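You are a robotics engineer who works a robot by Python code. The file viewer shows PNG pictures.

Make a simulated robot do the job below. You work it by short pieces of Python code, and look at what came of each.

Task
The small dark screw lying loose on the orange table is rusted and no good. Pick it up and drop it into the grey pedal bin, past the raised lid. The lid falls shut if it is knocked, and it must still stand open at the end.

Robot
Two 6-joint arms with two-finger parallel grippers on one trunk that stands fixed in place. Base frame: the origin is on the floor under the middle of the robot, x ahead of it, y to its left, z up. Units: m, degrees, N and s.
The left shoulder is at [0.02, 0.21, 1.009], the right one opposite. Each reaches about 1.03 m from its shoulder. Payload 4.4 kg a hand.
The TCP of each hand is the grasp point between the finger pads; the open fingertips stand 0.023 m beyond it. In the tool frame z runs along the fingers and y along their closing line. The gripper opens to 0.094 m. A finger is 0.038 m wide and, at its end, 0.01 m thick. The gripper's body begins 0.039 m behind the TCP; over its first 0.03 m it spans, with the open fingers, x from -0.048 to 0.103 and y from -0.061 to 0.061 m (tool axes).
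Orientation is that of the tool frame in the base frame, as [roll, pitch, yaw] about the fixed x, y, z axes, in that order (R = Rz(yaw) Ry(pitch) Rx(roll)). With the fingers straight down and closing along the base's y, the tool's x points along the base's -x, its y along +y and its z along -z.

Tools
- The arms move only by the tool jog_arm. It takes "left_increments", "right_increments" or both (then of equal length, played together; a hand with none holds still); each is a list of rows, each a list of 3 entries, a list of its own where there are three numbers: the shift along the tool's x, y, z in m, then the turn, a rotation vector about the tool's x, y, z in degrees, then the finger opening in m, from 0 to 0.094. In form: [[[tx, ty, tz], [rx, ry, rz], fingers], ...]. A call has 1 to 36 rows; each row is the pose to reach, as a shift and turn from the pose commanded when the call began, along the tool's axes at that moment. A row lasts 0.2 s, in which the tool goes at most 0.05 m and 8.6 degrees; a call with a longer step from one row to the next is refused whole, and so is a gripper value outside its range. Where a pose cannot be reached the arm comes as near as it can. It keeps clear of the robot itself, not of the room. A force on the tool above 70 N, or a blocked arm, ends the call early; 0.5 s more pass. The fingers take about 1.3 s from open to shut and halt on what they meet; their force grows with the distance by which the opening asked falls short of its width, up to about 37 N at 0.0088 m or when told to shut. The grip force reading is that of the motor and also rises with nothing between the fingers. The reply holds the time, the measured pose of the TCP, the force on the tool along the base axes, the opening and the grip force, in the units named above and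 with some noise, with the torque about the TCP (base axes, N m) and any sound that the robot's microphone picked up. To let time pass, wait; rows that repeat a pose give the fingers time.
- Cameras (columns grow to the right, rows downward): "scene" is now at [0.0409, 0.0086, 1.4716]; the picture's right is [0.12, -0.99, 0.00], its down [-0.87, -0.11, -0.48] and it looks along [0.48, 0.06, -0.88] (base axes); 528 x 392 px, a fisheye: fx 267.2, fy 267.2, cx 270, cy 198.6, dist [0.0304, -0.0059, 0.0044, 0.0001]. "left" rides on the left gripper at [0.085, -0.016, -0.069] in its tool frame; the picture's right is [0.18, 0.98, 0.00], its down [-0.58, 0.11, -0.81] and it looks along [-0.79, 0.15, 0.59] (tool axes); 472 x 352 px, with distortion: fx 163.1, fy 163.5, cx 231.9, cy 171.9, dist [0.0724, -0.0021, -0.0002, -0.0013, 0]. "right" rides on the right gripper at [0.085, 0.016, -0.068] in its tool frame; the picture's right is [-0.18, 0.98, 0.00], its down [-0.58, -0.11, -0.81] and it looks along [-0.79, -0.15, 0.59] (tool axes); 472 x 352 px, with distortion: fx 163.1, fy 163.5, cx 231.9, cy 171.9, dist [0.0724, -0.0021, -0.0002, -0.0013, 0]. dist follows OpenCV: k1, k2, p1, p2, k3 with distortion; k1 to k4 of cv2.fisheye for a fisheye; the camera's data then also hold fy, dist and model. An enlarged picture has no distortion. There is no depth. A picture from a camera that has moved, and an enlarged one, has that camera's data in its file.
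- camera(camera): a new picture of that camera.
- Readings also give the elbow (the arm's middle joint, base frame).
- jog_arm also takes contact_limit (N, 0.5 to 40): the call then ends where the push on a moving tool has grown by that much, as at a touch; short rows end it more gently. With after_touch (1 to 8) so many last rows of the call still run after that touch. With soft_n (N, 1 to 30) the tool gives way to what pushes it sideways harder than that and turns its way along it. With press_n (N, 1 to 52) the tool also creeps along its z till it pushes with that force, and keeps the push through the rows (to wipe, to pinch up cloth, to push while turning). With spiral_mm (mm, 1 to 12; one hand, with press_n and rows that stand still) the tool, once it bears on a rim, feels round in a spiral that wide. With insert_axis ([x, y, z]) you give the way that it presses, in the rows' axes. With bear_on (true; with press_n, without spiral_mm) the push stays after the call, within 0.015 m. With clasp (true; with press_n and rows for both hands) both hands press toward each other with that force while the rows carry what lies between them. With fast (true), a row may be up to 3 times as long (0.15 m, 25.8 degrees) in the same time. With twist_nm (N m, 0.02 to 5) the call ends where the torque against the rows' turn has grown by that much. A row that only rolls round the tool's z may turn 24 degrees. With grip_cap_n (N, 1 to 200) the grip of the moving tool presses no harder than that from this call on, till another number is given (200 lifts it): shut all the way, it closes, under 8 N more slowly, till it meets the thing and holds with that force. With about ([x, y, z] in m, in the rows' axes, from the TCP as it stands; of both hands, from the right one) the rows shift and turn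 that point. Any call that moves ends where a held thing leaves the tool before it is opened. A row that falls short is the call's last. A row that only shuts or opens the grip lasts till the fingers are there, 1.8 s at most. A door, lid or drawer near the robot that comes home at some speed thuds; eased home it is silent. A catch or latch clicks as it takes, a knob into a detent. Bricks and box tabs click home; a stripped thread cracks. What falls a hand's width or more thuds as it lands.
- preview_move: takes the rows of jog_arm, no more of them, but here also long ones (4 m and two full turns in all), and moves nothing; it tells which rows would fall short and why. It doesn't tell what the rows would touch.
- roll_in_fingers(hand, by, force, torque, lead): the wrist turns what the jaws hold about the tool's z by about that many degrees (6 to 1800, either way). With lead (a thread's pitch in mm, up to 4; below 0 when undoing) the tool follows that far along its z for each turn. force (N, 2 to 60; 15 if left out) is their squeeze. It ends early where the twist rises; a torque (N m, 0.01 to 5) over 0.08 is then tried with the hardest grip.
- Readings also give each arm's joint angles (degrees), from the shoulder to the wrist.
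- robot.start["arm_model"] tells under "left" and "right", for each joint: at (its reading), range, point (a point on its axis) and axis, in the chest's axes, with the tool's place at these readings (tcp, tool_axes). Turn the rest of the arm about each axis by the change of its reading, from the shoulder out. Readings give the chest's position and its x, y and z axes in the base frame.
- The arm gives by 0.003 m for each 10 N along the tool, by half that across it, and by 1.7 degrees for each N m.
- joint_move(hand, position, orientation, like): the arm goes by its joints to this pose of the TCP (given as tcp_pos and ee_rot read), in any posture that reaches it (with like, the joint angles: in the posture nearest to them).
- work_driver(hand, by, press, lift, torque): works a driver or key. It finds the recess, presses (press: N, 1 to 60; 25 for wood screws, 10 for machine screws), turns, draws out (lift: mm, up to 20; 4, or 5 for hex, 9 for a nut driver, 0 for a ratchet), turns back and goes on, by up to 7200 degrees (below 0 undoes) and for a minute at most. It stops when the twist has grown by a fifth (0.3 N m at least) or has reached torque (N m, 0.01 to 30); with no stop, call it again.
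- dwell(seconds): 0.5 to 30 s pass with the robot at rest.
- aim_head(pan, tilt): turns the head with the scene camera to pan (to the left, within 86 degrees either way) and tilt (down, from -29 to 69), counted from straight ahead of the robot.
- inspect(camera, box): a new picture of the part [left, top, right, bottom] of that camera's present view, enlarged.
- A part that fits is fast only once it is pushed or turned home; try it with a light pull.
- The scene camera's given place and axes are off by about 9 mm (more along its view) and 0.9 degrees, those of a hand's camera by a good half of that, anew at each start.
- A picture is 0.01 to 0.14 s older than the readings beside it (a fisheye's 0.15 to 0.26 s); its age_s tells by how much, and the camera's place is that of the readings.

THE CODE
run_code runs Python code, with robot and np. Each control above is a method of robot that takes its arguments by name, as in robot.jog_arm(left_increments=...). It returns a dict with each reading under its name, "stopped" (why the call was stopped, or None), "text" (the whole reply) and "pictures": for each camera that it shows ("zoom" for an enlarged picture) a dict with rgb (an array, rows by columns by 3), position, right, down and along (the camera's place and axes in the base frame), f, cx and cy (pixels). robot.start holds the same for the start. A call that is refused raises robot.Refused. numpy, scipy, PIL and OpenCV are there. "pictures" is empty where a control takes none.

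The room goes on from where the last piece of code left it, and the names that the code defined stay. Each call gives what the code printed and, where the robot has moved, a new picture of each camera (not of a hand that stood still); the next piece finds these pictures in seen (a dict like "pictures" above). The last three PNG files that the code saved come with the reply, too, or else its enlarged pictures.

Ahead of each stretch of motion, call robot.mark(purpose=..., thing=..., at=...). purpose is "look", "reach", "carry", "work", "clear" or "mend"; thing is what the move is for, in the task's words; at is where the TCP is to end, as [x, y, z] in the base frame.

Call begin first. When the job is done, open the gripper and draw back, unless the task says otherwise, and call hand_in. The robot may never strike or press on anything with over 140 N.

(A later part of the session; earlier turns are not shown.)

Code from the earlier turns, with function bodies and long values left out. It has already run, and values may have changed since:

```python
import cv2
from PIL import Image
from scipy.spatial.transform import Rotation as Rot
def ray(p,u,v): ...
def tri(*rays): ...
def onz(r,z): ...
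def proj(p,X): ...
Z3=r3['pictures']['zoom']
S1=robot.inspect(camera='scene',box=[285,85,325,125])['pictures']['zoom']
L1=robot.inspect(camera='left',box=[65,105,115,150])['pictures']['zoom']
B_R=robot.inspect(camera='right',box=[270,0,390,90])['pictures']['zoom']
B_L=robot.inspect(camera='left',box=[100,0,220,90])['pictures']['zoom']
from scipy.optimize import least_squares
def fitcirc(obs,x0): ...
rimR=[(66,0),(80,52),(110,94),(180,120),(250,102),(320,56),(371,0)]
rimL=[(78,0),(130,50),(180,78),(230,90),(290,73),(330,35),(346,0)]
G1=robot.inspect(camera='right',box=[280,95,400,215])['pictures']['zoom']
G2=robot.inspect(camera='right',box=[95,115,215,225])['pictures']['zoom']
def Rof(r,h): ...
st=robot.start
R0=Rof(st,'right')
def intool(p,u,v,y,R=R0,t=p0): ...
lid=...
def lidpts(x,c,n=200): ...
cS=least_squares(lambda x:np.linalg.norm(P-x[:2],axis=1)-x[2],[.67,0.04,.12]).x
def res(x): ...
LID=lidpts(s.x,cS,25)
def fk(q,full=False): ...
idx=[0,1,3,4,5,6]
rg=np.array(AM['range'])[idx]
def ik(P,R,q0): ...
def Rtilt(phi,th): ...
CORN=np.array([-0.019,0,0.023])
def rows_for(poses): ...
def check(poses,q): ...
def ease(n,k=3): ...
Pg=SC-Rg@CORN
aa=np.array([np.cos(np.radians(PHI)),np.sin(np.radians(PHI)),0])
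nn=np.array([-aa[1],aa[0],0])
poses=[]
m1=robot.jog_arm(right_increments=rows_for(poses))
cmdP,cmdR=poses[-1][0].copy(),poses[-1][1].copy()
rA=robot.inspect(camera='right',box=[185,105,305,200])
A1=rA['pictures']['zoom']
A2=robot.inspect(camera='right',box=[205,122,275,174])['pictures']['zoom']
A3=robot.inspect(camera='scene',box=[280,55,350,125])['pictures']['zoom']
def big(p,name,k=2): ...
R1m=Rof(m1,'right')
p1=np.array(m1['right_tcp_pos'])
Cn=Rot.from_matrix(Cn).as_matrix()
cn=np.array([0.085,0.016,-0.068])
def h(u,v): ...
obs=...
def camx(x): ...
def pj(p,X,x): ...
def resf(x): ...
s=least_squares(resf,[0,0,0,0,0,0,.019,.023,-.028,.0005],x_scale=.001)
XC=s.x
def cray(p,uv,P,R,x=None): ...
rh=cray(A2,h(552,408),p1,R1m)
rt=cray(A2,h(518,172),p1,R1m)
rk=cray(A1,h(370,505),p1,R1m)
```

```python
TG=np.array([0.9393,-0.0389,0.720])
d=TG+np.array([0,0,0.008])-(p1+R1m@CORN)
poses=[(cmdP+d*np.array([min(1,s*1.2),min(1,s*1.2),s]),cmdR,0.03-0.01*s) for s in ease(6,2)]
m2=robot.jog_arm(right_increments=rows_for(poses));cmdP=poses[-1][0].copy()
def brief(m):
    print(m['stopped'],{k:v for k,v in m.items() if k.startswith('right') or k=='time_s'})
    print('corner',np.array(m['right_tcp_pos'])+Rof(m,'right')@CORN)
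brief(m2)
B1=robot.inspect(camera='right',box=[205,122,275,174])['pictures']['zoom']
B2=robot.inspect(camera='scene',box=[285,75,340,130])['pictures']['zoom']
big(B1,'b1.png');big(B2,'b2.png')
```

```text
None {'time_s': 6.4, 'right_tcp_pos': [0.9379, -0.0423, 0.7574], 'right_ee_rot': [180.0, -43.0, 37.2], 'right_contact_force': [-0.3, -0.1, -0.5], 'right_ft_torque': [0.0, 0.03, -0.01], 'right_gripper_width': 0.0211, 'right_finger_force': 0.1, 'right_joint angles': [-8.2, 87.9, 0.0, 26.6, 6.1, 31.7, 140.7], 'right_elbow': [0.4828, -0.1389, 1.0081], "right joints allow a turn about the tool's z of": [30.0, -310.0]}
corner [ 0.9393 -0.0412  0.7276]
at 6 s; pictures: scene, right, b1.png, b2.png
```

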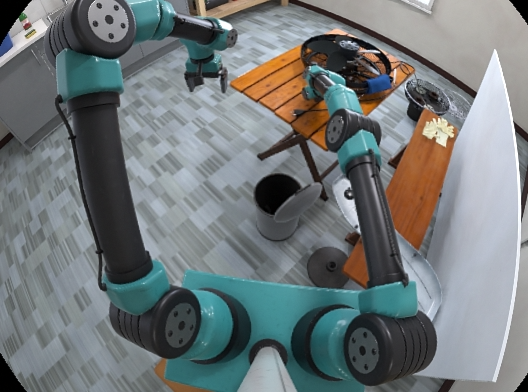

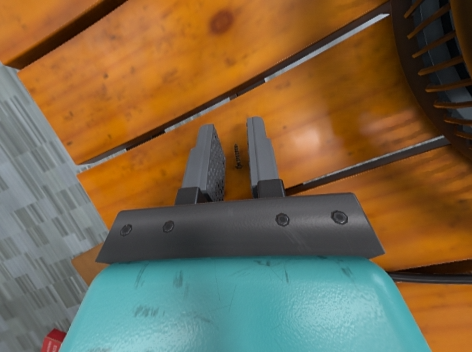

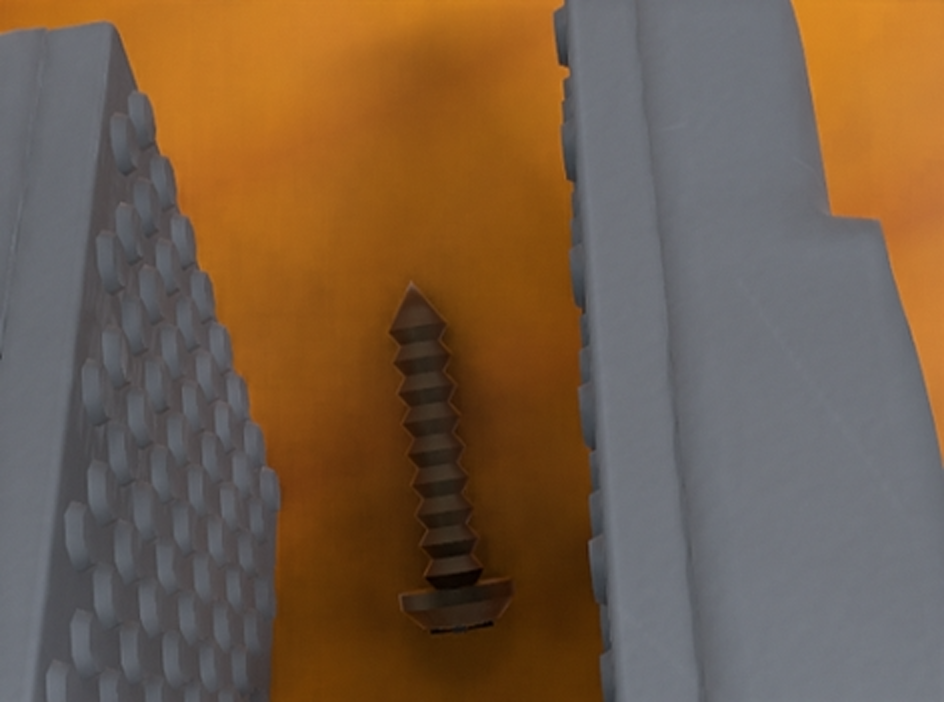

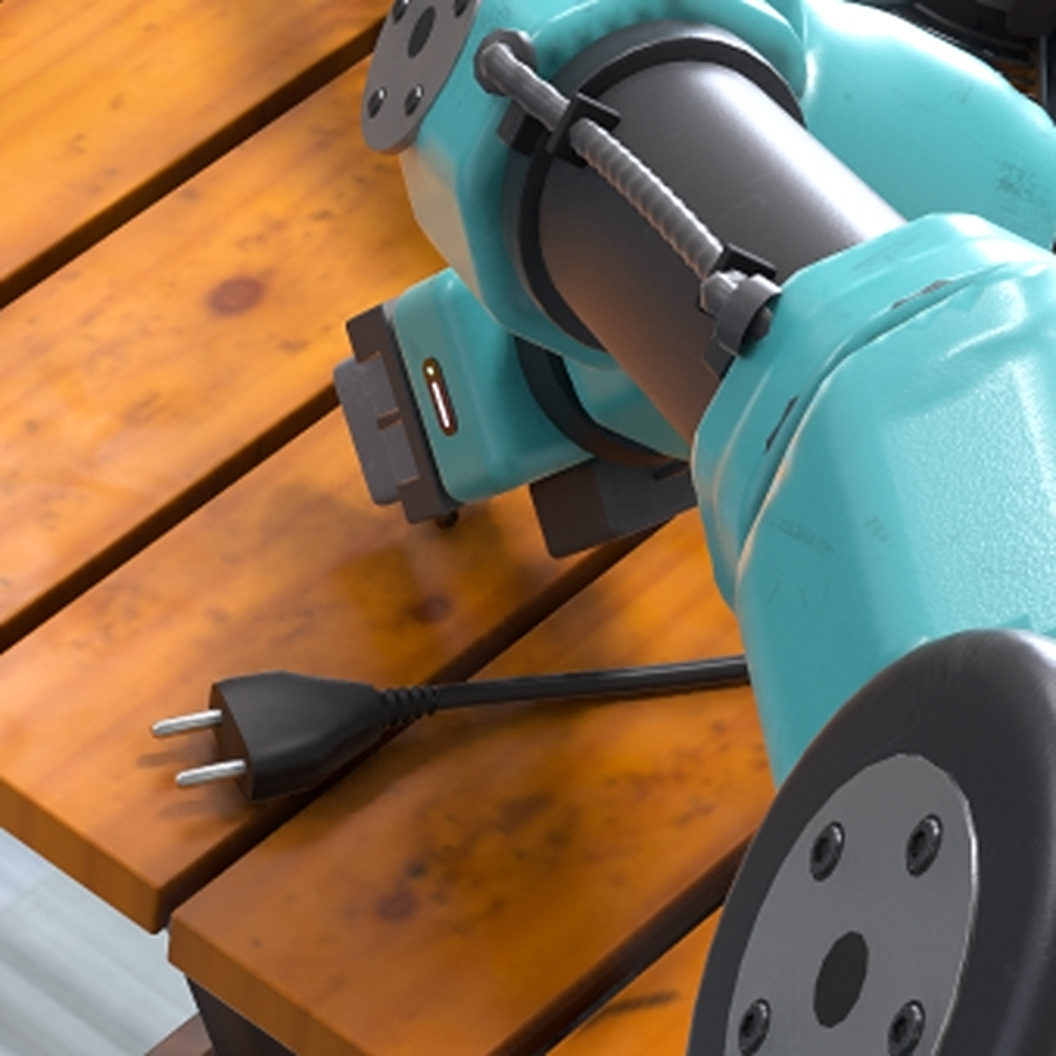

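```python
R2m=Rof(m2,'right');p2=np.array(m2['right_tcp_pos'])
print(R2m.T@(B1['position']-p2))
rh2=cray(B1,h(458,604),p2,R2m);rt2=cray(B1,h(412,282),p2,R2m)
c2=p2+R2m@CORN
for z in (.716,.718,.72,.722,.724):
    a,b=onz(rh2,z+.0035),onz(rt2,z+.0015);a1,b1=onz(rh,z+.0035),onz(rt,z+.0015)
    print(z,a,b,'len',round(np.linalg.norm(a-b),5),round(np.linalg.norm(a1-b1),5),'head rel',np.round([(a-c2)@aa,(a-c2)@nn],4),'tip rel',np.round([(b-c2)@aa,(b-c2)@nn],4))
# table height from texture matches between the two right-camera views
Ia=m1['pictures'].get('right');Ib=seen['right']
print(m1['pictures'].keys())
```

```text
[ 0.0853  0.017  -0.0681]
0.716 [ 0.9313 -0.0454  0.7195] [ 0.9482 -0.0318  0.7175] len 0.02176 0.02126 head rel [-0.0089  0.0015] tip rel [0.0127 0.0022]
0.718 [ 0.9317 -0.0454  0.7215] [ 0.9483 -0.032   0.7195] len 0.02146 0.02105 head rel [-0.0086  0.0013] tip rel [0.0127 0.0019]
0.72 [ 0.9321 -0.0454  0.7235] [ 0.9485 -0.0322  0.7215] len 0.02117 0.02084 head rel [-0.0083  0.0011] tip rel [0.0128 0.0017]
0.722 [ 0.9324 -0.0453  0.7255] [ 0.9486 -0.0323  0.7235] len 0.02087 0.02063 head rel [-0.008   0.0009] tip rel [0.0128 0.0015]
0.724 [ 0.9328 -0.0453  0.7275] [ 0.9488 -0.0325  0.7255] len 0.02058 0.02042 head rel [-0.0077  0.0006] tip rel [0.0128 0.0013]
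dict_keys([])
at 6 s; pictures: none, as the robot has not moved
```

```python
dl=0.0013*nn+0.0004*aa
poses=[(cmdP+dl*min(1,(i+1)/3)+np.array([0,0,-0.001*(i+1)]),cmdR,0.02) for i in range(13)]
m3=robot.jog_arm(right_increments=rows_for(poses),contact_limit=2.0)
brief(m3);print(m3['text'][:400])
C1=robot.inspect(camera='right',box=[205,122,275,174])['pictures']['zoom'];big(C1,'c1.png')
```

```text
stopped in row 10 (right hand): the force on the tool changed by as much as was asked; the commanded pose now lies on the row's line, as far along as the tool got {'time_s': 9.0, 'right_tcp_pos': [0.9386, -0.0402, 0.7491], 'right_ee_rot': [180.0, -43.0, 37.2], 'right_contact_force': [-0.5, -0.3, -0.3], 'right_ft_torque': [0.05, 0.0, -0.04], 'right_gripper_width': 0.0211, 'right_finger_force': 0.4, 'right_joint angles': [-8.1, 89.2, 0.0, 24.7, 6.1, 32.3, 140.7], 'right_elbow': [0.4827, -0.1375, 1.0001], "right joints allow a turn about the tool's z of": [30.0, -310.0]}
corner [ 0.94   -0.0391  0.7193]
time_s: 9.0
left_tcp_pos: [0.6674, 0.2796, 0.9828]
left_ee_rot: [-179.9, 0.1, 179.9]
left_contact_force: [0.5, 0.5, -0.4]
left_ft_torque: [0.01, -0.02, -0.02]
left_gripper_width: 0.0941
left_finger_force: 0.1
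left_joint angles: [-4.4, 37.1, 0.0, 92.7, -24.8, 54.4, 19.6]
left_elbow: [0.3335, 0.3071, 1.3429]
right_tcp_pos: [0.9386, -0.0402, 0.7491]
right_ee_rot: [180.0, -43.0, 37.2]
right_contact_fo
at 9 s; pictures: scene, right, c1.png
```

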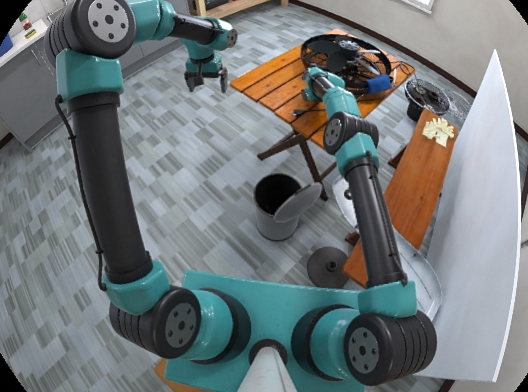

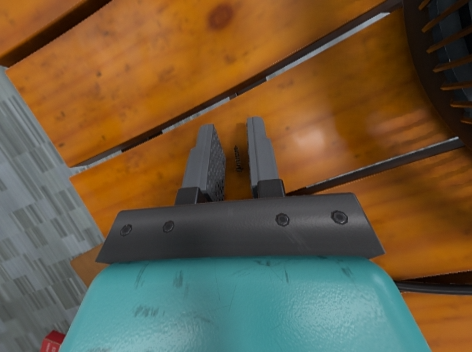

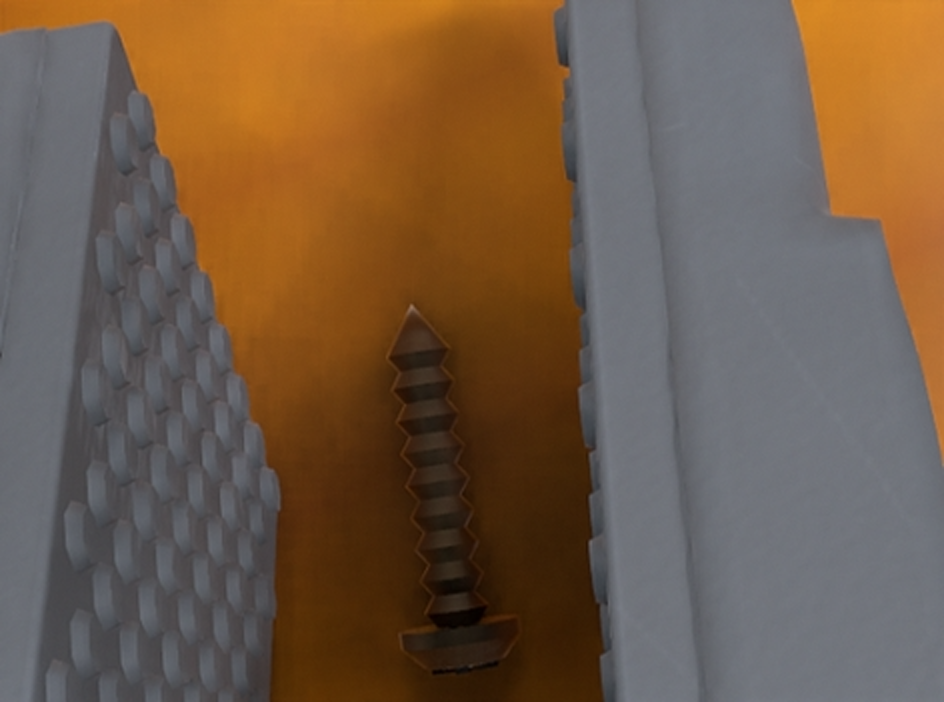

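```python
cmdP=cmdP+dl+np.array([0,0,-0.0083])
m4=robot.jog_arm(right_increments=[[[0,0,0],[0,0,0],0.0]],grip_cap_n=15)
brief(m4)
D1=robot.inspect(camera='right',box=[205,125,275,177])['pictures']['zoom'];big(D1,'d1.png')
```

```text
None {'time_s': 10.1, 'right_tcp_pos': [0.9385, -0.0402, 0.7493], 'right_ee_rot': [180.0, -43.0, 37.1], 'right_contact_force': [-0.3, 0.5, 1.0], 'right_mean force': [-0.14, 0.02, -0.06], 'right_ft_torque': [0.0, -0.01, 0.02], 'right_gripper_width': 0.004, 'right_finger_force': 32.6, 'right_joint angles': [-8.1, 89.2, 0.0, 24.8, 6.1, 32.2, 140.7], 'right_elbow': [0.4827, -0.1375, 1.0001], "right joints allow a turn about the tool's z of": [30.0, -310.0]}
corner [ 0.9399 -0.0391  0.7195]
at 10 s; pictures: scene, right, d1.png
```

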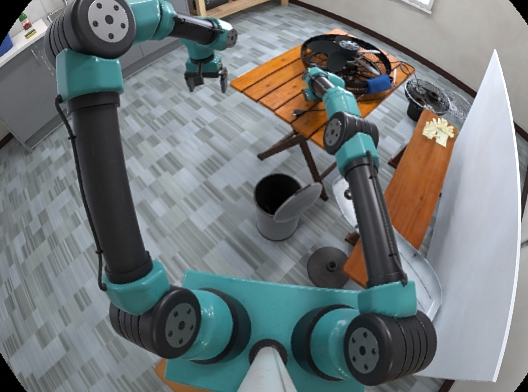

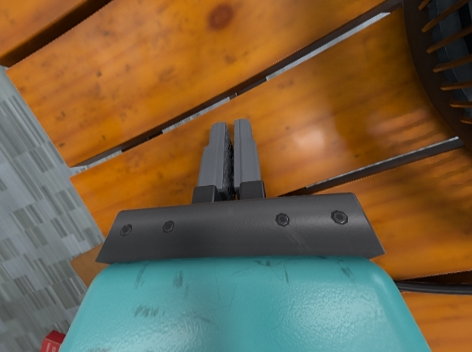

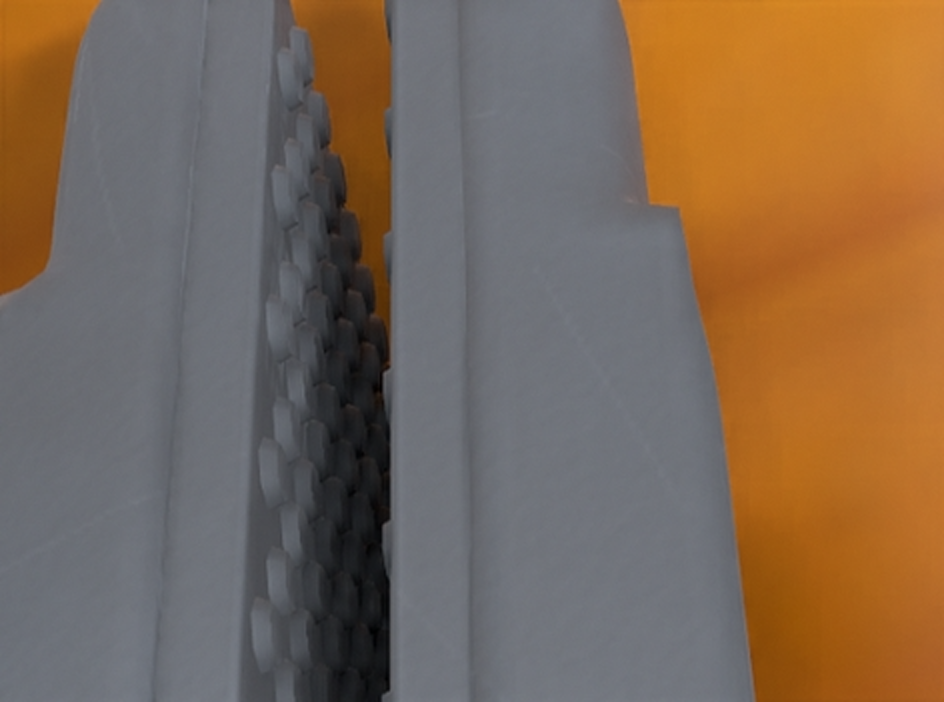

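```python
lidc=LID[:-1].mean(0)
LP=np.vstack([lidc+(lidpts(np.array([0.6869,1.5747,0.1228,0.1456,0.3479]),cS,90)-lidc)*k for k in (1,.8,.6,.4,.2)])
LP=np.vstack([LP,LP+0.02*np.array([.773,.634,0])])
e1=np.array([1.0287-.675,.3122+.125]);e1/=np.linalg.norm(e1);e2=np.array([e1[1],-e1[0]]);c0=np.array([0.662,-0.125])
TP=np.array([np.r_[c0+a*e1+b*e2,z] for a in np.arange(0,.58,.01) for b in np.arange(0,.3,.01) for z in (.70,.722)])
LH=np.array([[0.667+x,0.28+y,z] for x in (-.1,-.05,0,.05) for y in (-.08,0,.08) for z in np.arange(.96,1.2,.02)])
def spheres(q):
    P,R,pts,ax=fk(q,True);S=[]
    for t in np.linspace(0,1,12):S.append((pts[1]+(pts[3]-pts[1])*t,.06))
    for t in (-.05,.05):S.append((pts[3]+ax[3]*t,.07))
    for t in np.linspace(0,1,10):S.append((pts[4]+(pts[5]-pts[4])*t,.05))
    for t in (-.045,0,.045):S.append((pts[5]+ax[5]*t,.055))
    for z in (-.14,-.11):S.append((P+R@[0,0,z],.05))
    for y in (-.035,0,.035):S.append((P+R@[-.005,y,-.06],.045))
    S.append((P+R@[.085,.016,-.069],.033))
    for z in (-.02,.01):S.append((P+R@[0,0,z],.035))
    return S
def clear(q):
    S=spheres(q);return np.array([min(np.linalg.norm(O-c,axis=1).min()-r for c,r in S) for O in (LP,TP,LH)])
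qn=np.array(m4['right_joint angles'])
for xy in ([.672,.055],[.665,.075]):
  for z in (.42,.46,.50):
    for phi,th in ((37,0),(37,15),(37,30),(0,15),(0,30),(15,20)):
        R=Rtilt(phi,th);P=np.r_[xy,z]-R@CORN
        q,e=ik(P,R,qn);print(xy,z,phi,th,q.round(0),round(e,1),clear(q).round(3))
E1=robot.inspect(camera='left',box=[55,100,135,160])['pictures']['zoom'];big(E1,'e1.png')
```

```text
[0.672, 0.055] 0.42 37 0 [-15. 110.   0.  33. -22.  47. 172.] 22.7 [0.069 0.041 0.189]
[0.672, 0.055] 0.42 37 15 [-13. 101.   0.  58. -21.  17. 172.] 29.1 [0.039 0.047 0.188]
[0.672, 0.055] 0.42 37 30 [ -3.  98.   0.  57. 113.  -2.  28.] 0.0 [-0.023  0.054  0.247]
[0.672, 0.055] 0.42 0 15 [ -7. 101.   0.  48. 128. -27.  50.] 0.0 [0.038 0.059 0.222]
[0.672, 0.055] 0.42 0 30 [-12. 100.   0.  56.  82. -23.  99.] 0.0 [-0.024  0.108  0.191]
[0.672, 0.055] 0.42 15 20 [ -6. 100.   0.  52. 121. -19.  43.] 0.0 [0.018 0.063 0.226]
[0.672, 0.055] 0.46 37 0 [-16. 102.   0.  46. -20.  42. 172.] 27.9 [0.099 0.003 0.172]
[0.672, 0.055] 0.46 37 15 [-14.  95.   0.  64. -20.  16. 172.] 31.5 [0.051 0.011 0.188]
[0.672, 0.055] 0.46 37 30 [ -6.  93.   0.  63. 103.  -3.  41.] 0.0 [-0.024  0.041  0.239]
[0.672, 0.055] 0.46 0 15 [ -8.  96.   0.  54. 126. -27.  53.] 0.0 [0.052 0.038 0.22 ]
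[0.672, 0.055] 0.46 0 30 [-13.  95.   0.  62.  81. -24. 102.] 0.0 [-0.013  0.091  0.19 ]
[0.672, 0.055] 0.46 15 20 [ -8.  95.   0.  58. 119. -19.  46.] 0.0 [0.027 0.043 0.224]
[0.672, 0.055] 0.5 37 0 [-17.  96.   0.  54. -19.  41. 172.] 30.9 [ 0.104 -0.024  0.161]
[0.672, 0.055] 0.5 37 15 [-15.  90.   0.  70. -19.  16. 172.] 33.1 [ 0.069 -0.015  0.185]
[0.672, 0.055] 0.5 37 30 [ -8.  89.   0.  68. 100.  -4.  46.] 0.0 [0.005 0.034 0.238]
[0.672, 0.055] 0.5 0 15 [ -9.  91.   0.  59. 126. -27.  55.] 0.0 [0.057 0.033 0.212]
[0.672, 0.055] 0.5 0 30 [-15.  90.   0.  67.  82. -25. 102.] 0.0 [0.015 0.059 0.181]
[0.672, 0.055] 0.5 15 20 [ -9.  90.   0.  63. 118. -19.  48.] 0.0 [0.05  0.038 0.22 ]
[0.665, 0.075] 0.42 37 0 [-17. 118.   0.  17. -20.  57. 172.] 23.8 [0.068 0.05  0.21 ]
[0.665, 0.075] 0.42 37 15 [-14. 101.   0.  57. -20.  17. 172.] 31.1 [0.045 0.055 0.179]
[0.665, 0.075] 0.42 37 30 [ -6.  99.   0.  57. 107.  -3.  37.] 0.0 [-0.023  0.072  0.228]
[0.665, 0.075] 0.42 0 15 [ -8. 102.   0.  47. 128. -28.  52.] 0.0 [0.046 0.073 0.211]
[0.665, 0.075] 0.42 0 30 [-14. 101.   0.  55.  83. -24. 100.] 0.0 [-0.014  0.125  0.181]
[0.665, 0.075] 0.42 15 20 [ -8. 101.   0.  52. 120. -19.  45.] 0.0 [0.025 0.078 0.214]
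[0.665, 0.075] 0.46 37 0 [-17. 103.   0.  45. -19.  43. 172.] 30.2 [0.104 0.014 0.163]
[0.665, 0.075] 0.46 37 15 [-15.  96.   0.  64. -19.  16. 172.] 33.5 [0.055 0.022 0.178]
[0.665, 0.075] 0.46 37 30 [-8. 94.  0. 62. 98. -4. 49.] 0.0 [-0.019  0.06   0.221]
[0.665, 0.075] 0.46 0 15 [-10.  97.   0.  54. 126. -27.  55.] 0.0 [0.062 0.055 0.207]
[0.665, 0.075] 0.46 0 30 [-15.  96.   0.  61.  83. -25. 102.] 0.0 [0.    0.101 0.178]
[0.665, 0.075] 0.46 15 20 [ -9.  95.   0.  58. 119. -19.  48.] 0.0 [0.037 0.061 0.211]
[0.665, 0.075] 0.5 37 0 [-18.  97.   0.  53. -18.  41. 172.] 33.3 [ 0.111 -0.008  0.147]
[0.665, 0.075] 0.5 37 15 [-16.  91.   0.  69. -18.  16. 172.] 35.1 [0.073 0.001 0.17 ]
[0.665, 0.075] 0.5 37 30 [-10.  89.   0.  67.  95.  -5.  53.] 0.0 [0.01  0.055 0.219]
[0.665, 0.075] 0.5 0 15 [-11.  92.   0.  59. 126. -28.  57.] 0.0 [0.065 0.051 0.197]
[0.665, 0.075] 0.5 0 30 [-16.  91.   0.  66.  83. -25. 103.] 0.0 [0.027 0.072 0.164]
[0.665, 0.075] 0.5 15 20 [-11.  91.   0.  63. 118. -20.  50.] 0.0 [0.06  0.056 0.202]
at 10 s; pictures: e1.png
```

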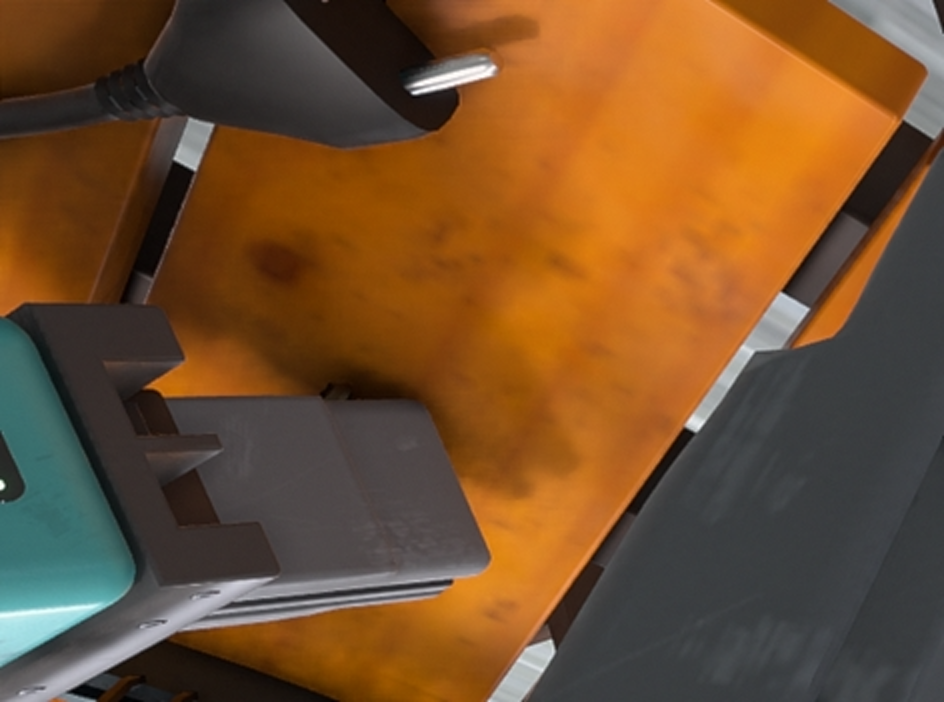

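```python
from scipy.spatial import cKDTree
trees=[cKDTree(O) for O in (LP,TP,LH)]
def clear(q):
    S=spheres(q);C=np.array([c for c,r in S]);r=np.array([r for c,r in S])
    return np.array([(T.query(C)[0]-r).min() for T in trees])
Plift=cmdP+np.array([-0.025,0.012,0.065]);ql,e=ik(Plift,cmdR,qn);print(ql,e,clear(ql))
BC=np.array([0.671,0.045])
def mk(x):
    q=np.zeros(7);q[idx]=x;return q
for zt in (0.43,0.46,0.49):
    def rf(x):
        q=mk(x);P,R=fk(q);c=P+R@CORN;cl=clear(q)
        return np.r_[(c[:2]-BC)/0.015,(c[2]-zt)/0.01,max(0,0.08-cl[0])/0.005,max(0,0.07-cl[1])/0.005,(x-ql[idx])/100,max(0,22-x[4])/2,R[2,1]/0.3]
    s=least_squares(rf,[-15,100,50,-40,25,150],bounds=(rg[:,0]+10,rg[:,1]-10),diff_step=1e-3)
    q=mk(s.x);P,R=fk(q);print(q.round(1),P+R@CORN,clear(q),'z',R[:,2],'x',R[:,0])
```

```text
[-10.7326  76.7554   0.      45.0908   4.351   24.1232 144.1985] 1.4849499714182314e-12 [0.308  0.0496 0.222 ]
[-18.9 107.2   0.   48.6 -47.8  46.8 157.4] [0.6719 0.0485 0.4306] [0.0794 0.0699 0.1663] z [ 0.02   -0.2468 -0.9689] x [ 0.1472  0.9592 -0.2413]
[-20.5 104.    0.   53.5 -52.   49.5 157. ] [0.6726 0.0492 0.4609] [0.0792 0.0697 0.1513] z [ 0.0371 -0.3213 -0.9462] x [ 0.0521  0.9462 -0.3193]
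[-22.1 102.3   0.   54.6 -51.4  55.1 146.8] [0.6733 0.0486 0.4905] [0.0793 0.0699 0.1325] z [ 0.0138 -0.3949 -0.9186] x [-0.1297  0.9102 -0.3933]
at 10 s; pictures: none, as the robot has not moved
```

```python
zt=0.41
s=least_squares(rf,[-18,107,48,-45,45,155],bounds=(rg[:,0]+12,rg[:,1]-12),diff_step=1e-3)
qf=mk(s.x);Pf,Rf=fk(qf);print(qf.round(1),Pf,Pf+Rf@CORN,clear(qf))
robot.mark(purpose='carry',thing='small dark screw',at=Pf.tolist())
d=Plift-cmdP
poses=[(cmdP+d*np.array([s**2,s**2,s]),cmdR,0.0) for s in ease(5,2)]
m5=robot.jog_arm(right_increments=rows_for(poses));cmdP=poses[-1][0].copy()
brief(m5)
uv=proj(st['pictures']['left'],cmdP+cmdR@CORN);print(uv)
E2=robot.inspect(camera='left',box=[int(uv[0]-45),int(uv[1]-45),int(uv[0]+45),int(uv[1]+22)])['pictures']['zoom'];big(E2,'e2.png')
E3=robot.inspect(camera='scene',box=[275,65,340,130])['pictures']['zoom'];big(E3,'e3.png',1)
```

```text
Traceback (most recent call last):
  File "code19", line 3, in <module>
    s=least_squares(rf,[-18,107,48,-45,45,155],bounds=(rg[:,0]+12,rg[:,1]-12),diff_step=1e-3)
ValueError: Initial guess is outside of provided bounds
at 10 s; pictures: none, as the robot has not moved
```

```python
zt=0.41
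s=least_squares(rf,[-18,107,48,-45,45,155],bounds=(rg[:,0]+7,rg[:,1]-np.array([7,7,7,7,7,12])),diff_step=1e-3)
qf=mk(s.x);Pf,Rf=fk(qf);print(qf.round(1),Pf,Pf+Rf@CORN,clear(qf))
robot.mark(purpose='carry',thing='small dark screw',at=Pf.tolist())
d=Plift-cmdP
poses=[(cmdP+d*np.array([s**2,s**2,s]),cmdR,0.0) for s in ease(5,2)]
m5=robot.jog_arm(right_increments=rows_for(poses));cmdP=poses[-1][0].copy()
brief(m5)
uv=proj(st['pictures']['left'],cmdP+cmdR@CORN);print(uv)
E2=robot.inspect(camera='left',box=[int(uv[0]-45),int(uv[1]-45),int(uv[0]+45),int(uv[1]+22)])['pictures']['zoom'];big(E2,'e2.png')
E3=robot.inspect(camera='scene',box=[275,65,340,130])['pictures']['zoom'];big(E3,'e3.png',1)
```

```text
[-18.1 107.6   0.   48.6 -46.3  42.6 156.5] [0.6736 0.0752 0.4362] [0.6713 0.0526 0.4168] [0.0777 0.073  0.17  ]
None {'time_s': 11.6, 'right_tcp_pos': [0.914, -0.027, 0.8144], 'right_ee_rot': [179.9, -42.9, 37.1], 'right_contact_force': [0.4, 0.0, 0.1], 'right_ft_torque': [-0.02, 0.04, 0.0], 'right_gripper_width': 0.0043, 'right_finger_force': 16.2, 'right_joint angles': [-10.8, 76.9, 0.0, 45.0, 4.3, 24.2, 144.2], 'right_elbow': [0.4755, -0.1501, 1.1011], "right joints allow a turn about the tool's z of": [30.0, -310.0]}
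corner [ 0.9154 -0.026   0.7846]
[ 72.7397 146.5734]
at 12 s; pictures: scene, right, e2.png, e3.png
```

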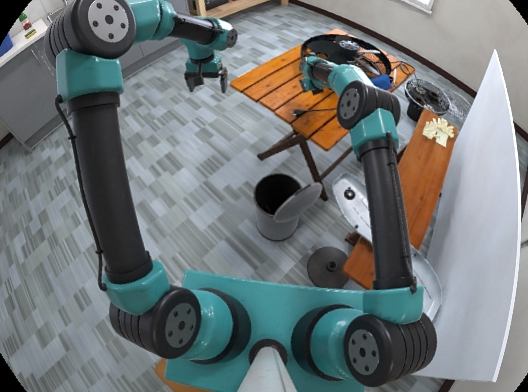

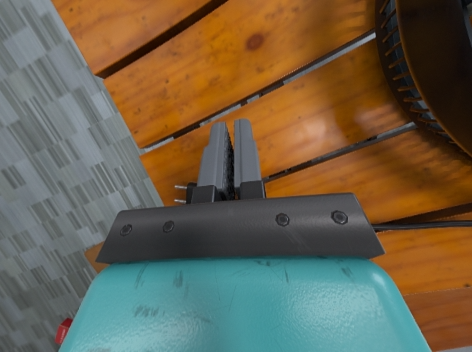

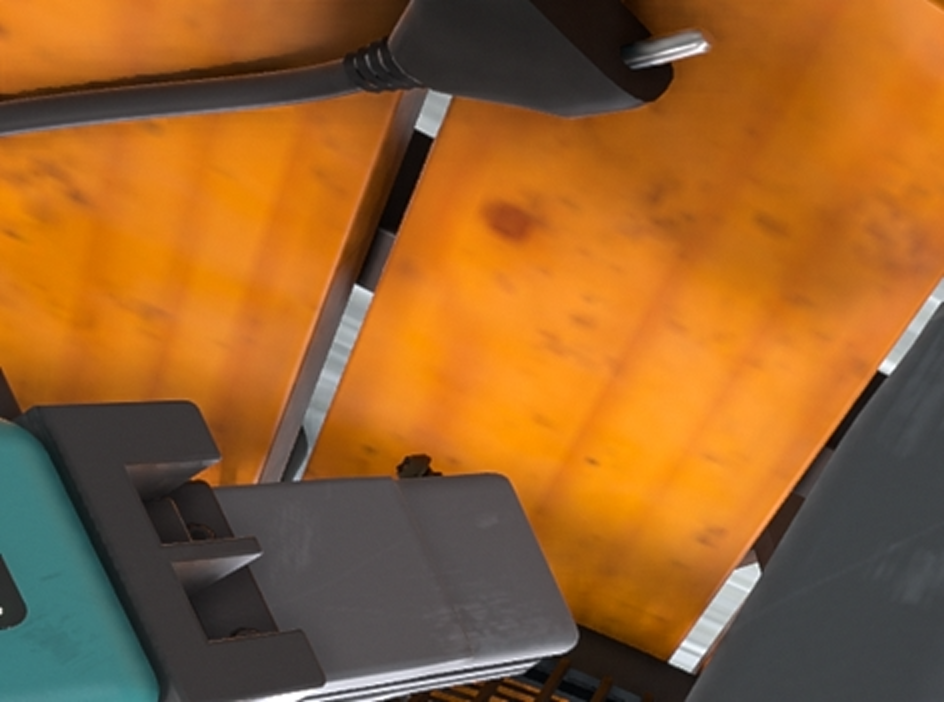

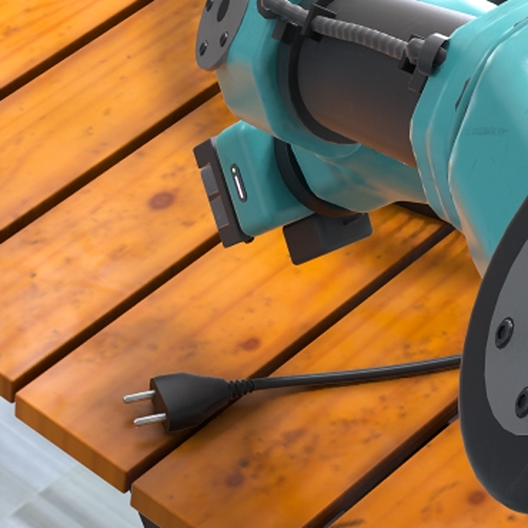

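```python
from math import comb
ql,_=ik(cmdP,cmdR,m5['right_joint angles'])
def bez(C,t):
    n=len(C)-1;return sum(comb(n,i)*t**i*(1-t)**(n-i)*C[i] for i in range(n+1))
ts=np.linspace(0,1,22)
def ctrl(x):return [ql[idx]]+list(x.reshape(-1,6))+[qf[idx]]
def rp(x):
    C=ctrl(x);o=[];Ps=[]
    for t in ts:
        q=mk(bez(C,t));cl=clear(q);Ps.append(fk(q)[0])
        o+=[max(0,.075-cl[0])/.003,max(0,min(.065,.048+.1*t)-cl[1])/.003,max(0,.06-cl[2])/.003,max(0,20-q[5])/2,max(0,q[6]-162)/2]
    return np.r_[o,(np.diff(np.array(C),2,axis=0)/40).ravel(),(np.diff(Ps,axis=0)/.05).ravel()]
x0=np.array([[-22,58,80,-5,25,150],[-30,65,85,-25,35,155],[-25,90,70,-40,42,156]],float).ravel()
sp=least_squares(rp,x0,diff_step=2e-3,max_nfev=25);CC=ctrl(sp.x)
for t in ts:
    q=mk(bez(CC,t));P,R=fk(q);print(round(t,2),q.round(0),P,clear(q).round(3))
```

```text
0.0 [-11.  77.   0.  45.   4.  24. 144.] [ 0.9131 -0.0289  0.8139] [0.308 0.05  0.222]
0.05 [-13.  73.   0.  51.   2.  24. 145.] [ 0.8901 -0.0047  0.8298] [0.309 0.065 0.195]
0.1 [-15.  71.   0.  57.   0.  23. 145.] [0.8655 0.0161 0.8389] [0.306 0.074 0.17 ]
0.14 [-17.  69.   0.  62.  -2.  23. 146.] [0.8403 0.0338 0.8419] [0.299 0.077 0.148]
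0.19 [-18.  67.   0.  67.  -4.  23. 147.] [0.8153 0.0489 0.8395] [0.29  0.074 0.129]
0.24 [-20.  67.   0.  71.  -6.  23. 147.] [0.7911 0.0619 0.8325] [0.278 0.068 0.113]
0.29 [-21.  66.   0.  74.  -8.  23. 148.] [0.7683 0.0731 0.8214] [0.262 0.065 0.101]
0.33 [-22.  67.   0.  77. -11.  24. 148.] [0.7471 0.0827 0.8069] [0.243 0.065 0.084]
0.38 [-23.  68.   0.  79. -13.  24. 149.] [0.7277 0.091  0.7893] [0.223 0.068 0.074]
0.43 [-24.  69.   0.  80. -16.  25. 149.] [0.7102 0.0982 0.7691] [0.204 0.075 0.064]
0.48 [-24.  71.   0.  81. -19.  25. 150.] [0.6948 0.1044 0.7465] [0.185 0.07  0.06 ]
0.52 [-25.  73.   0.  81. -21.  26. 151.] [0.6816 0.1096 0.7219] [0.167 0.065 0.06 ]
0.57 [-25.  75.   0.  81. -24.  27. 151.] [0.6704 0.1139 0.6956] [0.151 0.066 0.067]
0.62 [-25.  78.   0.  80. -26.  29. 152.] [0.6615 0.1171 0.6677] [0.136 0.071 0.082]
0.67 [-25.  81.   0.  78. -29.  30. 152.] [0.6547 0.1193 0.6385] [0.118 0.078 0.09 ]
0.71 [-25.  85.   0.  76. -32.  31. 153.] [0.6501 0.1201 0.6084] [0.103 0.074 0.091]
0.76 [-24.  88.   0.  73. -34.  33. 154.] [0.6478 0.1192 0.5777] [0.091 0.067 0.095]
0.81 [-24.  92.   0.  69. -37.  35. 154.] [0.6479 0.1165 0.5469] [0.083 0.065 0.104]
0.86 [-23.  96.   0.  65. -39.  36. 155.] [0.6504 0.1113 0.5166] [0.08  0.065 0.117]
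0.9 [-22. 100.   0.  60. -42.  38. 155.] [0.6554 0.1033 0.4875] [0.079 0.066 0.133]
0.95 [-20. 104.   0.  55. -44.  40. 156.] [0.6631 0.0915 0.4604] [0.079 0.069 0.155]
1.0 [-18. 108.   0.  49. -46.  43. 156.] [0.6736 0.0752 0.4362] [0.078 0.073 0.17 ]
at 12 s; pictures: none, as the robot has not moved
```

```python
def seg(t0,t1,n,g=0.0,k=2):
    tt=np.linspace(t0,t1,200);Ps=np.array([fk(mk(bez(CC,t)))[0] for t in tt])
    L=np.r_[0,np.cumsum(np.linalg.norm(np.diff(Ps,axis=0),axis=1))]
    return [(*fk(mk(bez(CC,np.interp(s*L[-1],L,tt)))),g) for s in ease(n,k)]
poses=seg(0,0.62,13)
check(poses,ql)
pv=robot.preview_move(right_increments=rows_for(poses))['text'];print(pv)
if 'every row is in reach' in pv:
    m6=robot.jog_arm(right_increments=rows_for(poses));cmdP,cmdR=poses[-1][0].copy(),poses[-1][1].copy()
    brief(m6)
    K1=robot.inspect(camera='scene',box=[205,95,365,255])['pictures']['zoom'];big(K1,'k1.png')
    K2=robot.inspect(camera='right',box=[60,0,360,225])['pictures']['zoom'];big(K2,'k2.png')
```

```text
[ 0.9064 -0.0212  0.8194] 0.012 1.2 [-11.  76.   0.  47.   4.  24. 144.] 0.0
[ 0.8915 -0.006   0.829 ] 0.023 2.6 [-13.  74.   0.  51.   3.  24. 145.] 0.0
[0.8659 0.0158 0.8388] 0.035 4.2 [-15.  71.   0.  57.   1.  23. 145.] 0.0
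[0.8374 0.0357 0.8419] 0.035 4.7 [-17.  69.   0.  63.  -2.  23. 146.] 0.0
[0.8075 0.0533 0.8377] 0.035 5.1 [-19.  67.   0.  68.  -5.  23. 147.] 0.0
[0.778  0.0684 0.8267] 0.035 5.3 [-20.  66.   0.  73.  -7.  23. 147.] 0.0
[0.7504 0.0812 0.8094] 0.035 5.4 [-22.  67.   0.  76. -11.  24. 148.] 0.0
[0.7256 0.0918 0.7871] 0.035 5.4 [-23.  68.   0.  79. -14.  24. 149.] 0.0
[0.7042 0.1006 0.7609] 0.035 5.3 [-24.  69.   0.  80. -17.  25. 150.] 0.0
[0.6864 0.1077 0.7316] 0.035 5.0 [-25.  72.   0.  81. -20.  26. 150.] 0.0
[0.6722 0.1132 0.7001] 0.035 4.7 [-25.  75.   0.  81. -23.  27. 151.] 0.0
[0.6646 0.1161 0.6782] 0.023 2.9 [-25.  77.   0.  80. -25.  28. 152.] 0.0
[0.6613 0.1172 0.6671] 0.012 1.4 [-25.  78.   0.  80. -26.  29. 152.] 0.0
every row is in reach
None {'time_s': 14.5, 'right_tcp_pos': [0.6623, 0.1186, 0.6655], 'right_ee_rot': [179.7, -7.4, 77.3], 'right_contact_force': [0.8, -0.6, 0.8], 'right_ft_torque': [0.03, 0.05, 0.0], 'right_gripper_width': 0.0043, 'right_finger_force': 16.4, 'right_joint angles': [-25.2, 78.4, 0.0, 79.4, -26.8, 28.5, 151.9], 'right_elbow': [0.4395, -0.0401, 1.1255], "right joints allow a turn about the tool's z of": [20.0, -320.0]}
corner [0.6589 0.1031 0.6402]
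at 15 s; pictures: scene, right, k1.png, k2.png
```

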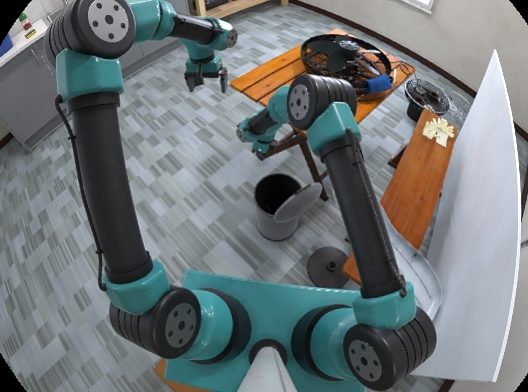

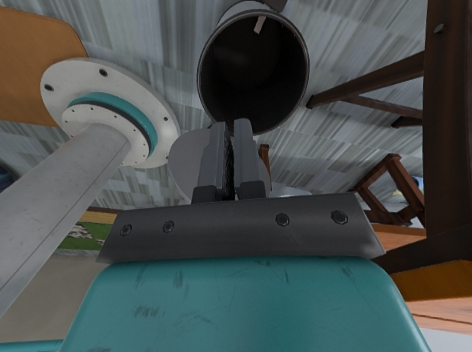

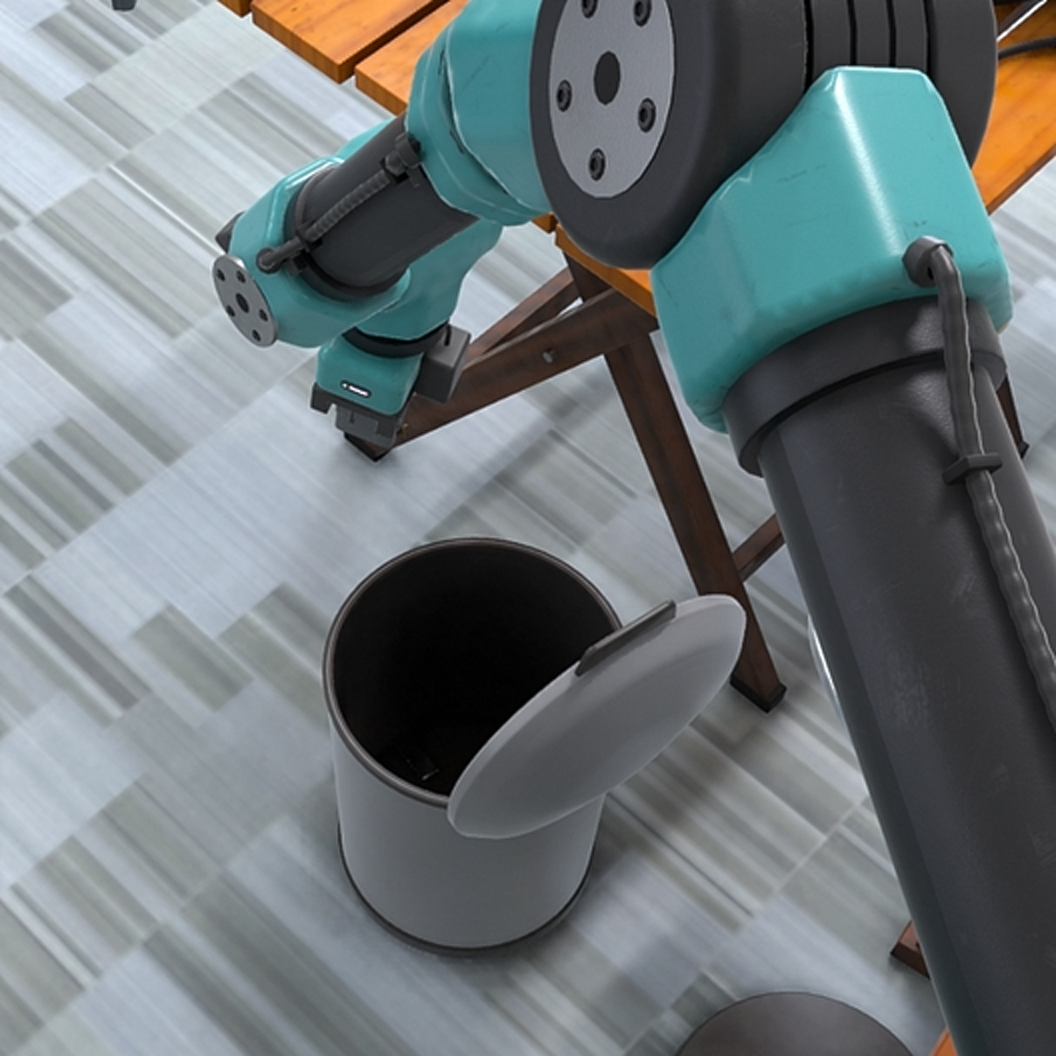

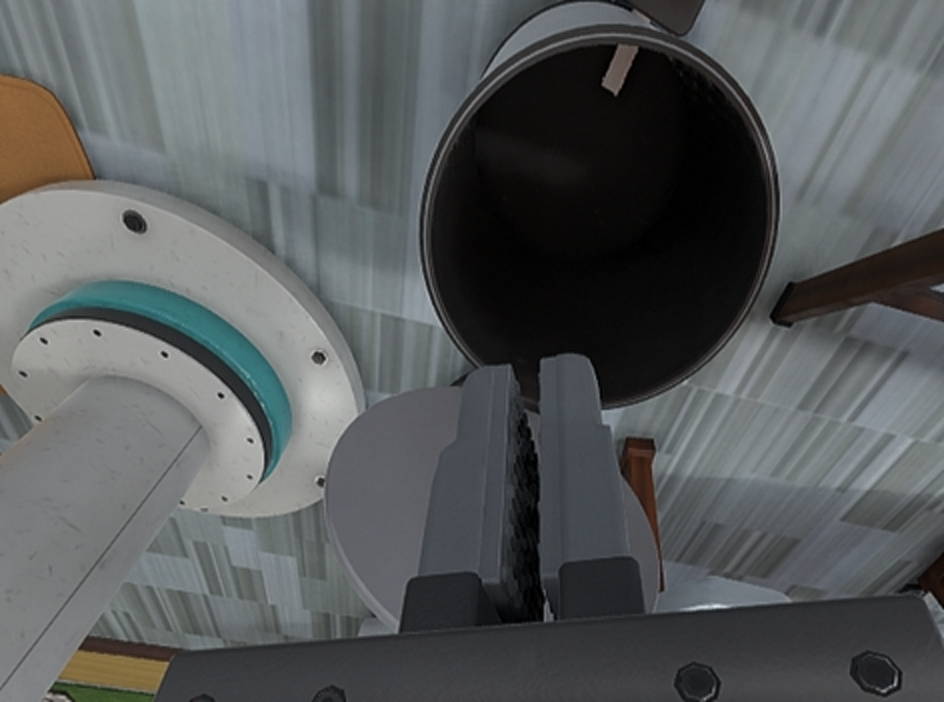

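```python
im=cv2.resize(K2['rgb'],None,fx=2,fy=2,interpolation=cv2.INTER_CUBIC).copy()
for X in LID:
    u,v=proj(K2,X)*2;cv2.circle(im,(int(u),int(v)),3,(255,0,0),-1)
for t in np.linspace(0,6.28,30):
    u,v=proj(K2,[BC[0]+.121*np.cos(t),BC[1]+.121*np.sin(t),.355])*2;cv2.circle(im,(int(u),int(v)),3,(0,255,0),-1)
Image.fromarray(im).save('ov.png')
rimK=[h(*q) for q in [(420,230),(440,140),(500,62),(610,25),(700,52),(760,125),(779,205),(760,300),(700,372),(630,405),(460,350)]]
print(fitcirc([(K2,rimK),(B_R,rimR),(B_L,rimL)],[.67,0.04,.35,.12]))
K3=robot.inspect(camera='right',box=[190,5,320,110])['pictures']['zoom']
Image.fromarray(cv2.resize((255*(K3['rgb']/255.)**.45).astype(np.uint8),None,fx=2,fy=2)).save('k3.png')
```

```text
(array([0.6696, 0.0446, 0.3532, 0.1199]), np.float64(0.0057849232272006584))
at 15 s; pictures: ov.png, k3.png
```

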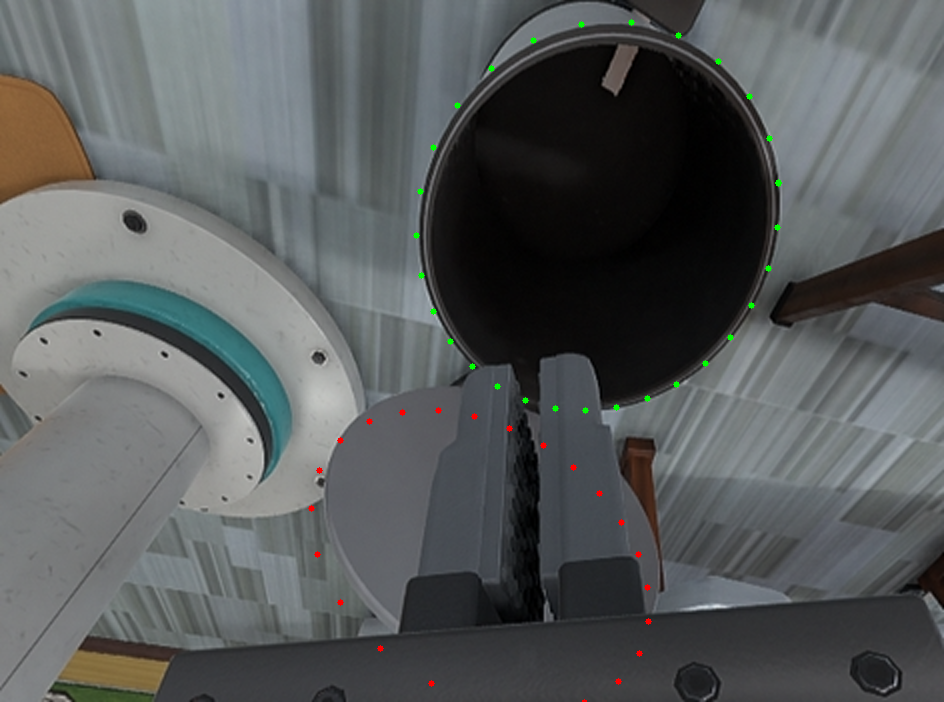

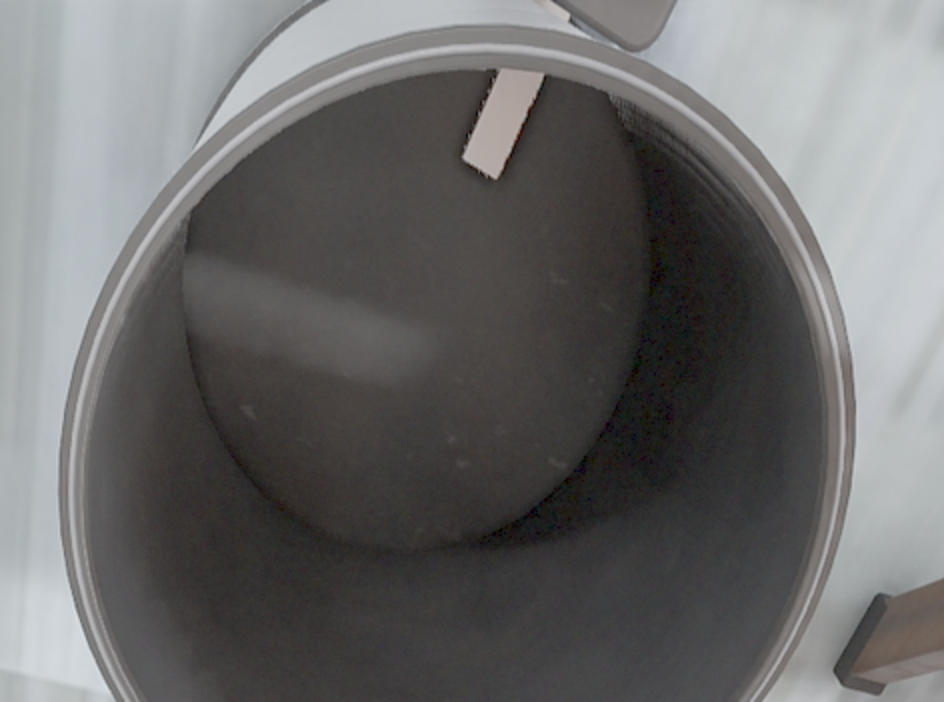

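```python
lidK=[h(*q) for q in [(455,386),(400,393),(355,420),(330,460),(325,510),(342,565),(375,615),(625,478),(650,525),(659,580)]]
def lp2(x,n=400):
    c=x[:3];psi,al=x[3:5];f=np.array([np.cos(psi),np.sin(psi),0]);s_=np.array([-f[1],f[0],0]);u=f*np.cos(al)+np.array([0,0,1])*np.sin(al)
    t=np.linspace(0,2*np.pi,n);return c+np.outer(x[5]*np.cos(t),u)+np.outer(x[5]*np.sin(t),s_)
def pjv(p,X):
    q=X-p['position'];z=q@p['along'];return np.c_[p['cx']+p['f']*(q@p['right'])/z,p['cy']+p['f']*(q@p['down'])/z].astype(np.float32)
def res2(x):
    X=lp2(x);a=pjv(Z3,X+np.array([.006,-.001,0]));b=pjv(K2,X)
    return [cv2.pointPolygonTest(a,(float(q[0]),float(q[1])),True)/5 for q in lid]+[cv2.pointPolygonTest(b,(float(q[0]),float(q[1])),True)/1.5 for q in lidK]+[(x[5]-.122)/.002]
s=least_squares(res2,[.575,-.04,.49,.69,1.57,.122],diff_step=1e-3);print(s.x,np.degrees(s.x[3:5]),np.round(s.fun,1))
X=lp2(s.x,90);LP=np.vstack([s.x[:3]+(X-s.x[:3])*k for k in (1.08,1,.8,.6,.4,.2)]);trees[0]=cKDTree(LP)
poses=seg(0.62,1,11)
q=mk(bez(CC,.62))
for P,R,g in poses:
    q,e=ik(P,R,q);print(P,q.round(0),clear(q).round(3))
print(robot.preview_move(right_increments=rows_for(poses))['text'])
```

```text
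[ 0.5706 -0.0504  0.4739  0.7096  1.6071  0.1272] [40.6594 92.0817] [ 0.1 -1.2 -1.3 -0.3  0.4 -0.6  0.1  1.2 -0.7 -1.4 -1.4 -1.4 -1.   0.1
 -1.4 -0.3  0.8  1.   0.3 -0.5 -1.7 -2.  -0.7  1.   2.6]
[0.659  0.118  0.6584] [-25.  79.   0.  79. -27.  29. 152.] [0.149 0.074 0.089]
[0.6551 0.1192 0.6407] [-25.  81.   0.  78. -29.  30. 152.] [0.139 0.078 0.09 ]
[0.6508 0.12   0.6139] [-25.  84.   0.  76. -31.  31. 153.] [0.126 0.076 0.09 ]
[0.6483 0.1197 0.5868] [-25.  87.   0.  74. -33.  32. 153.] [0.115 0.069 0.093]
[0.6476 0.1179 0.5597] [-24.  90.   0.  71. -36.  34. 154.] [0.107 0.065 0.099]
[0.6487 0.1144 0.5327] [-23.  94.   0.  67. -38.  35. 154.] [0.102 0.066 0.109]
[0.6518 0.1089 0.5063] [-22.  97.   0.  63. -40.  37. 155.] [0.1   0.065 0.122]
[0.657  0.1008 0.4809] [-21. 101.   0.  59. -42.  39. 155.] [0.099 0.067 0.138]
[0.6643 0.0897 0.4572] [-20. 104.   0.  54. -44.  41. 156.] [0.097 0.07  0.158]
[0.6703 0.0804 0.4428] [-19. 106.   0.  50. -46.  42. 156.] [0.096 0.072 0.166]
[0.6736 0.0752 0.4362] [-18. 108.   0.  49. -46.  43. 156.] [0.095 0.073 0.17 ]
every row is in reach
at 15 s; pictures: scene
```

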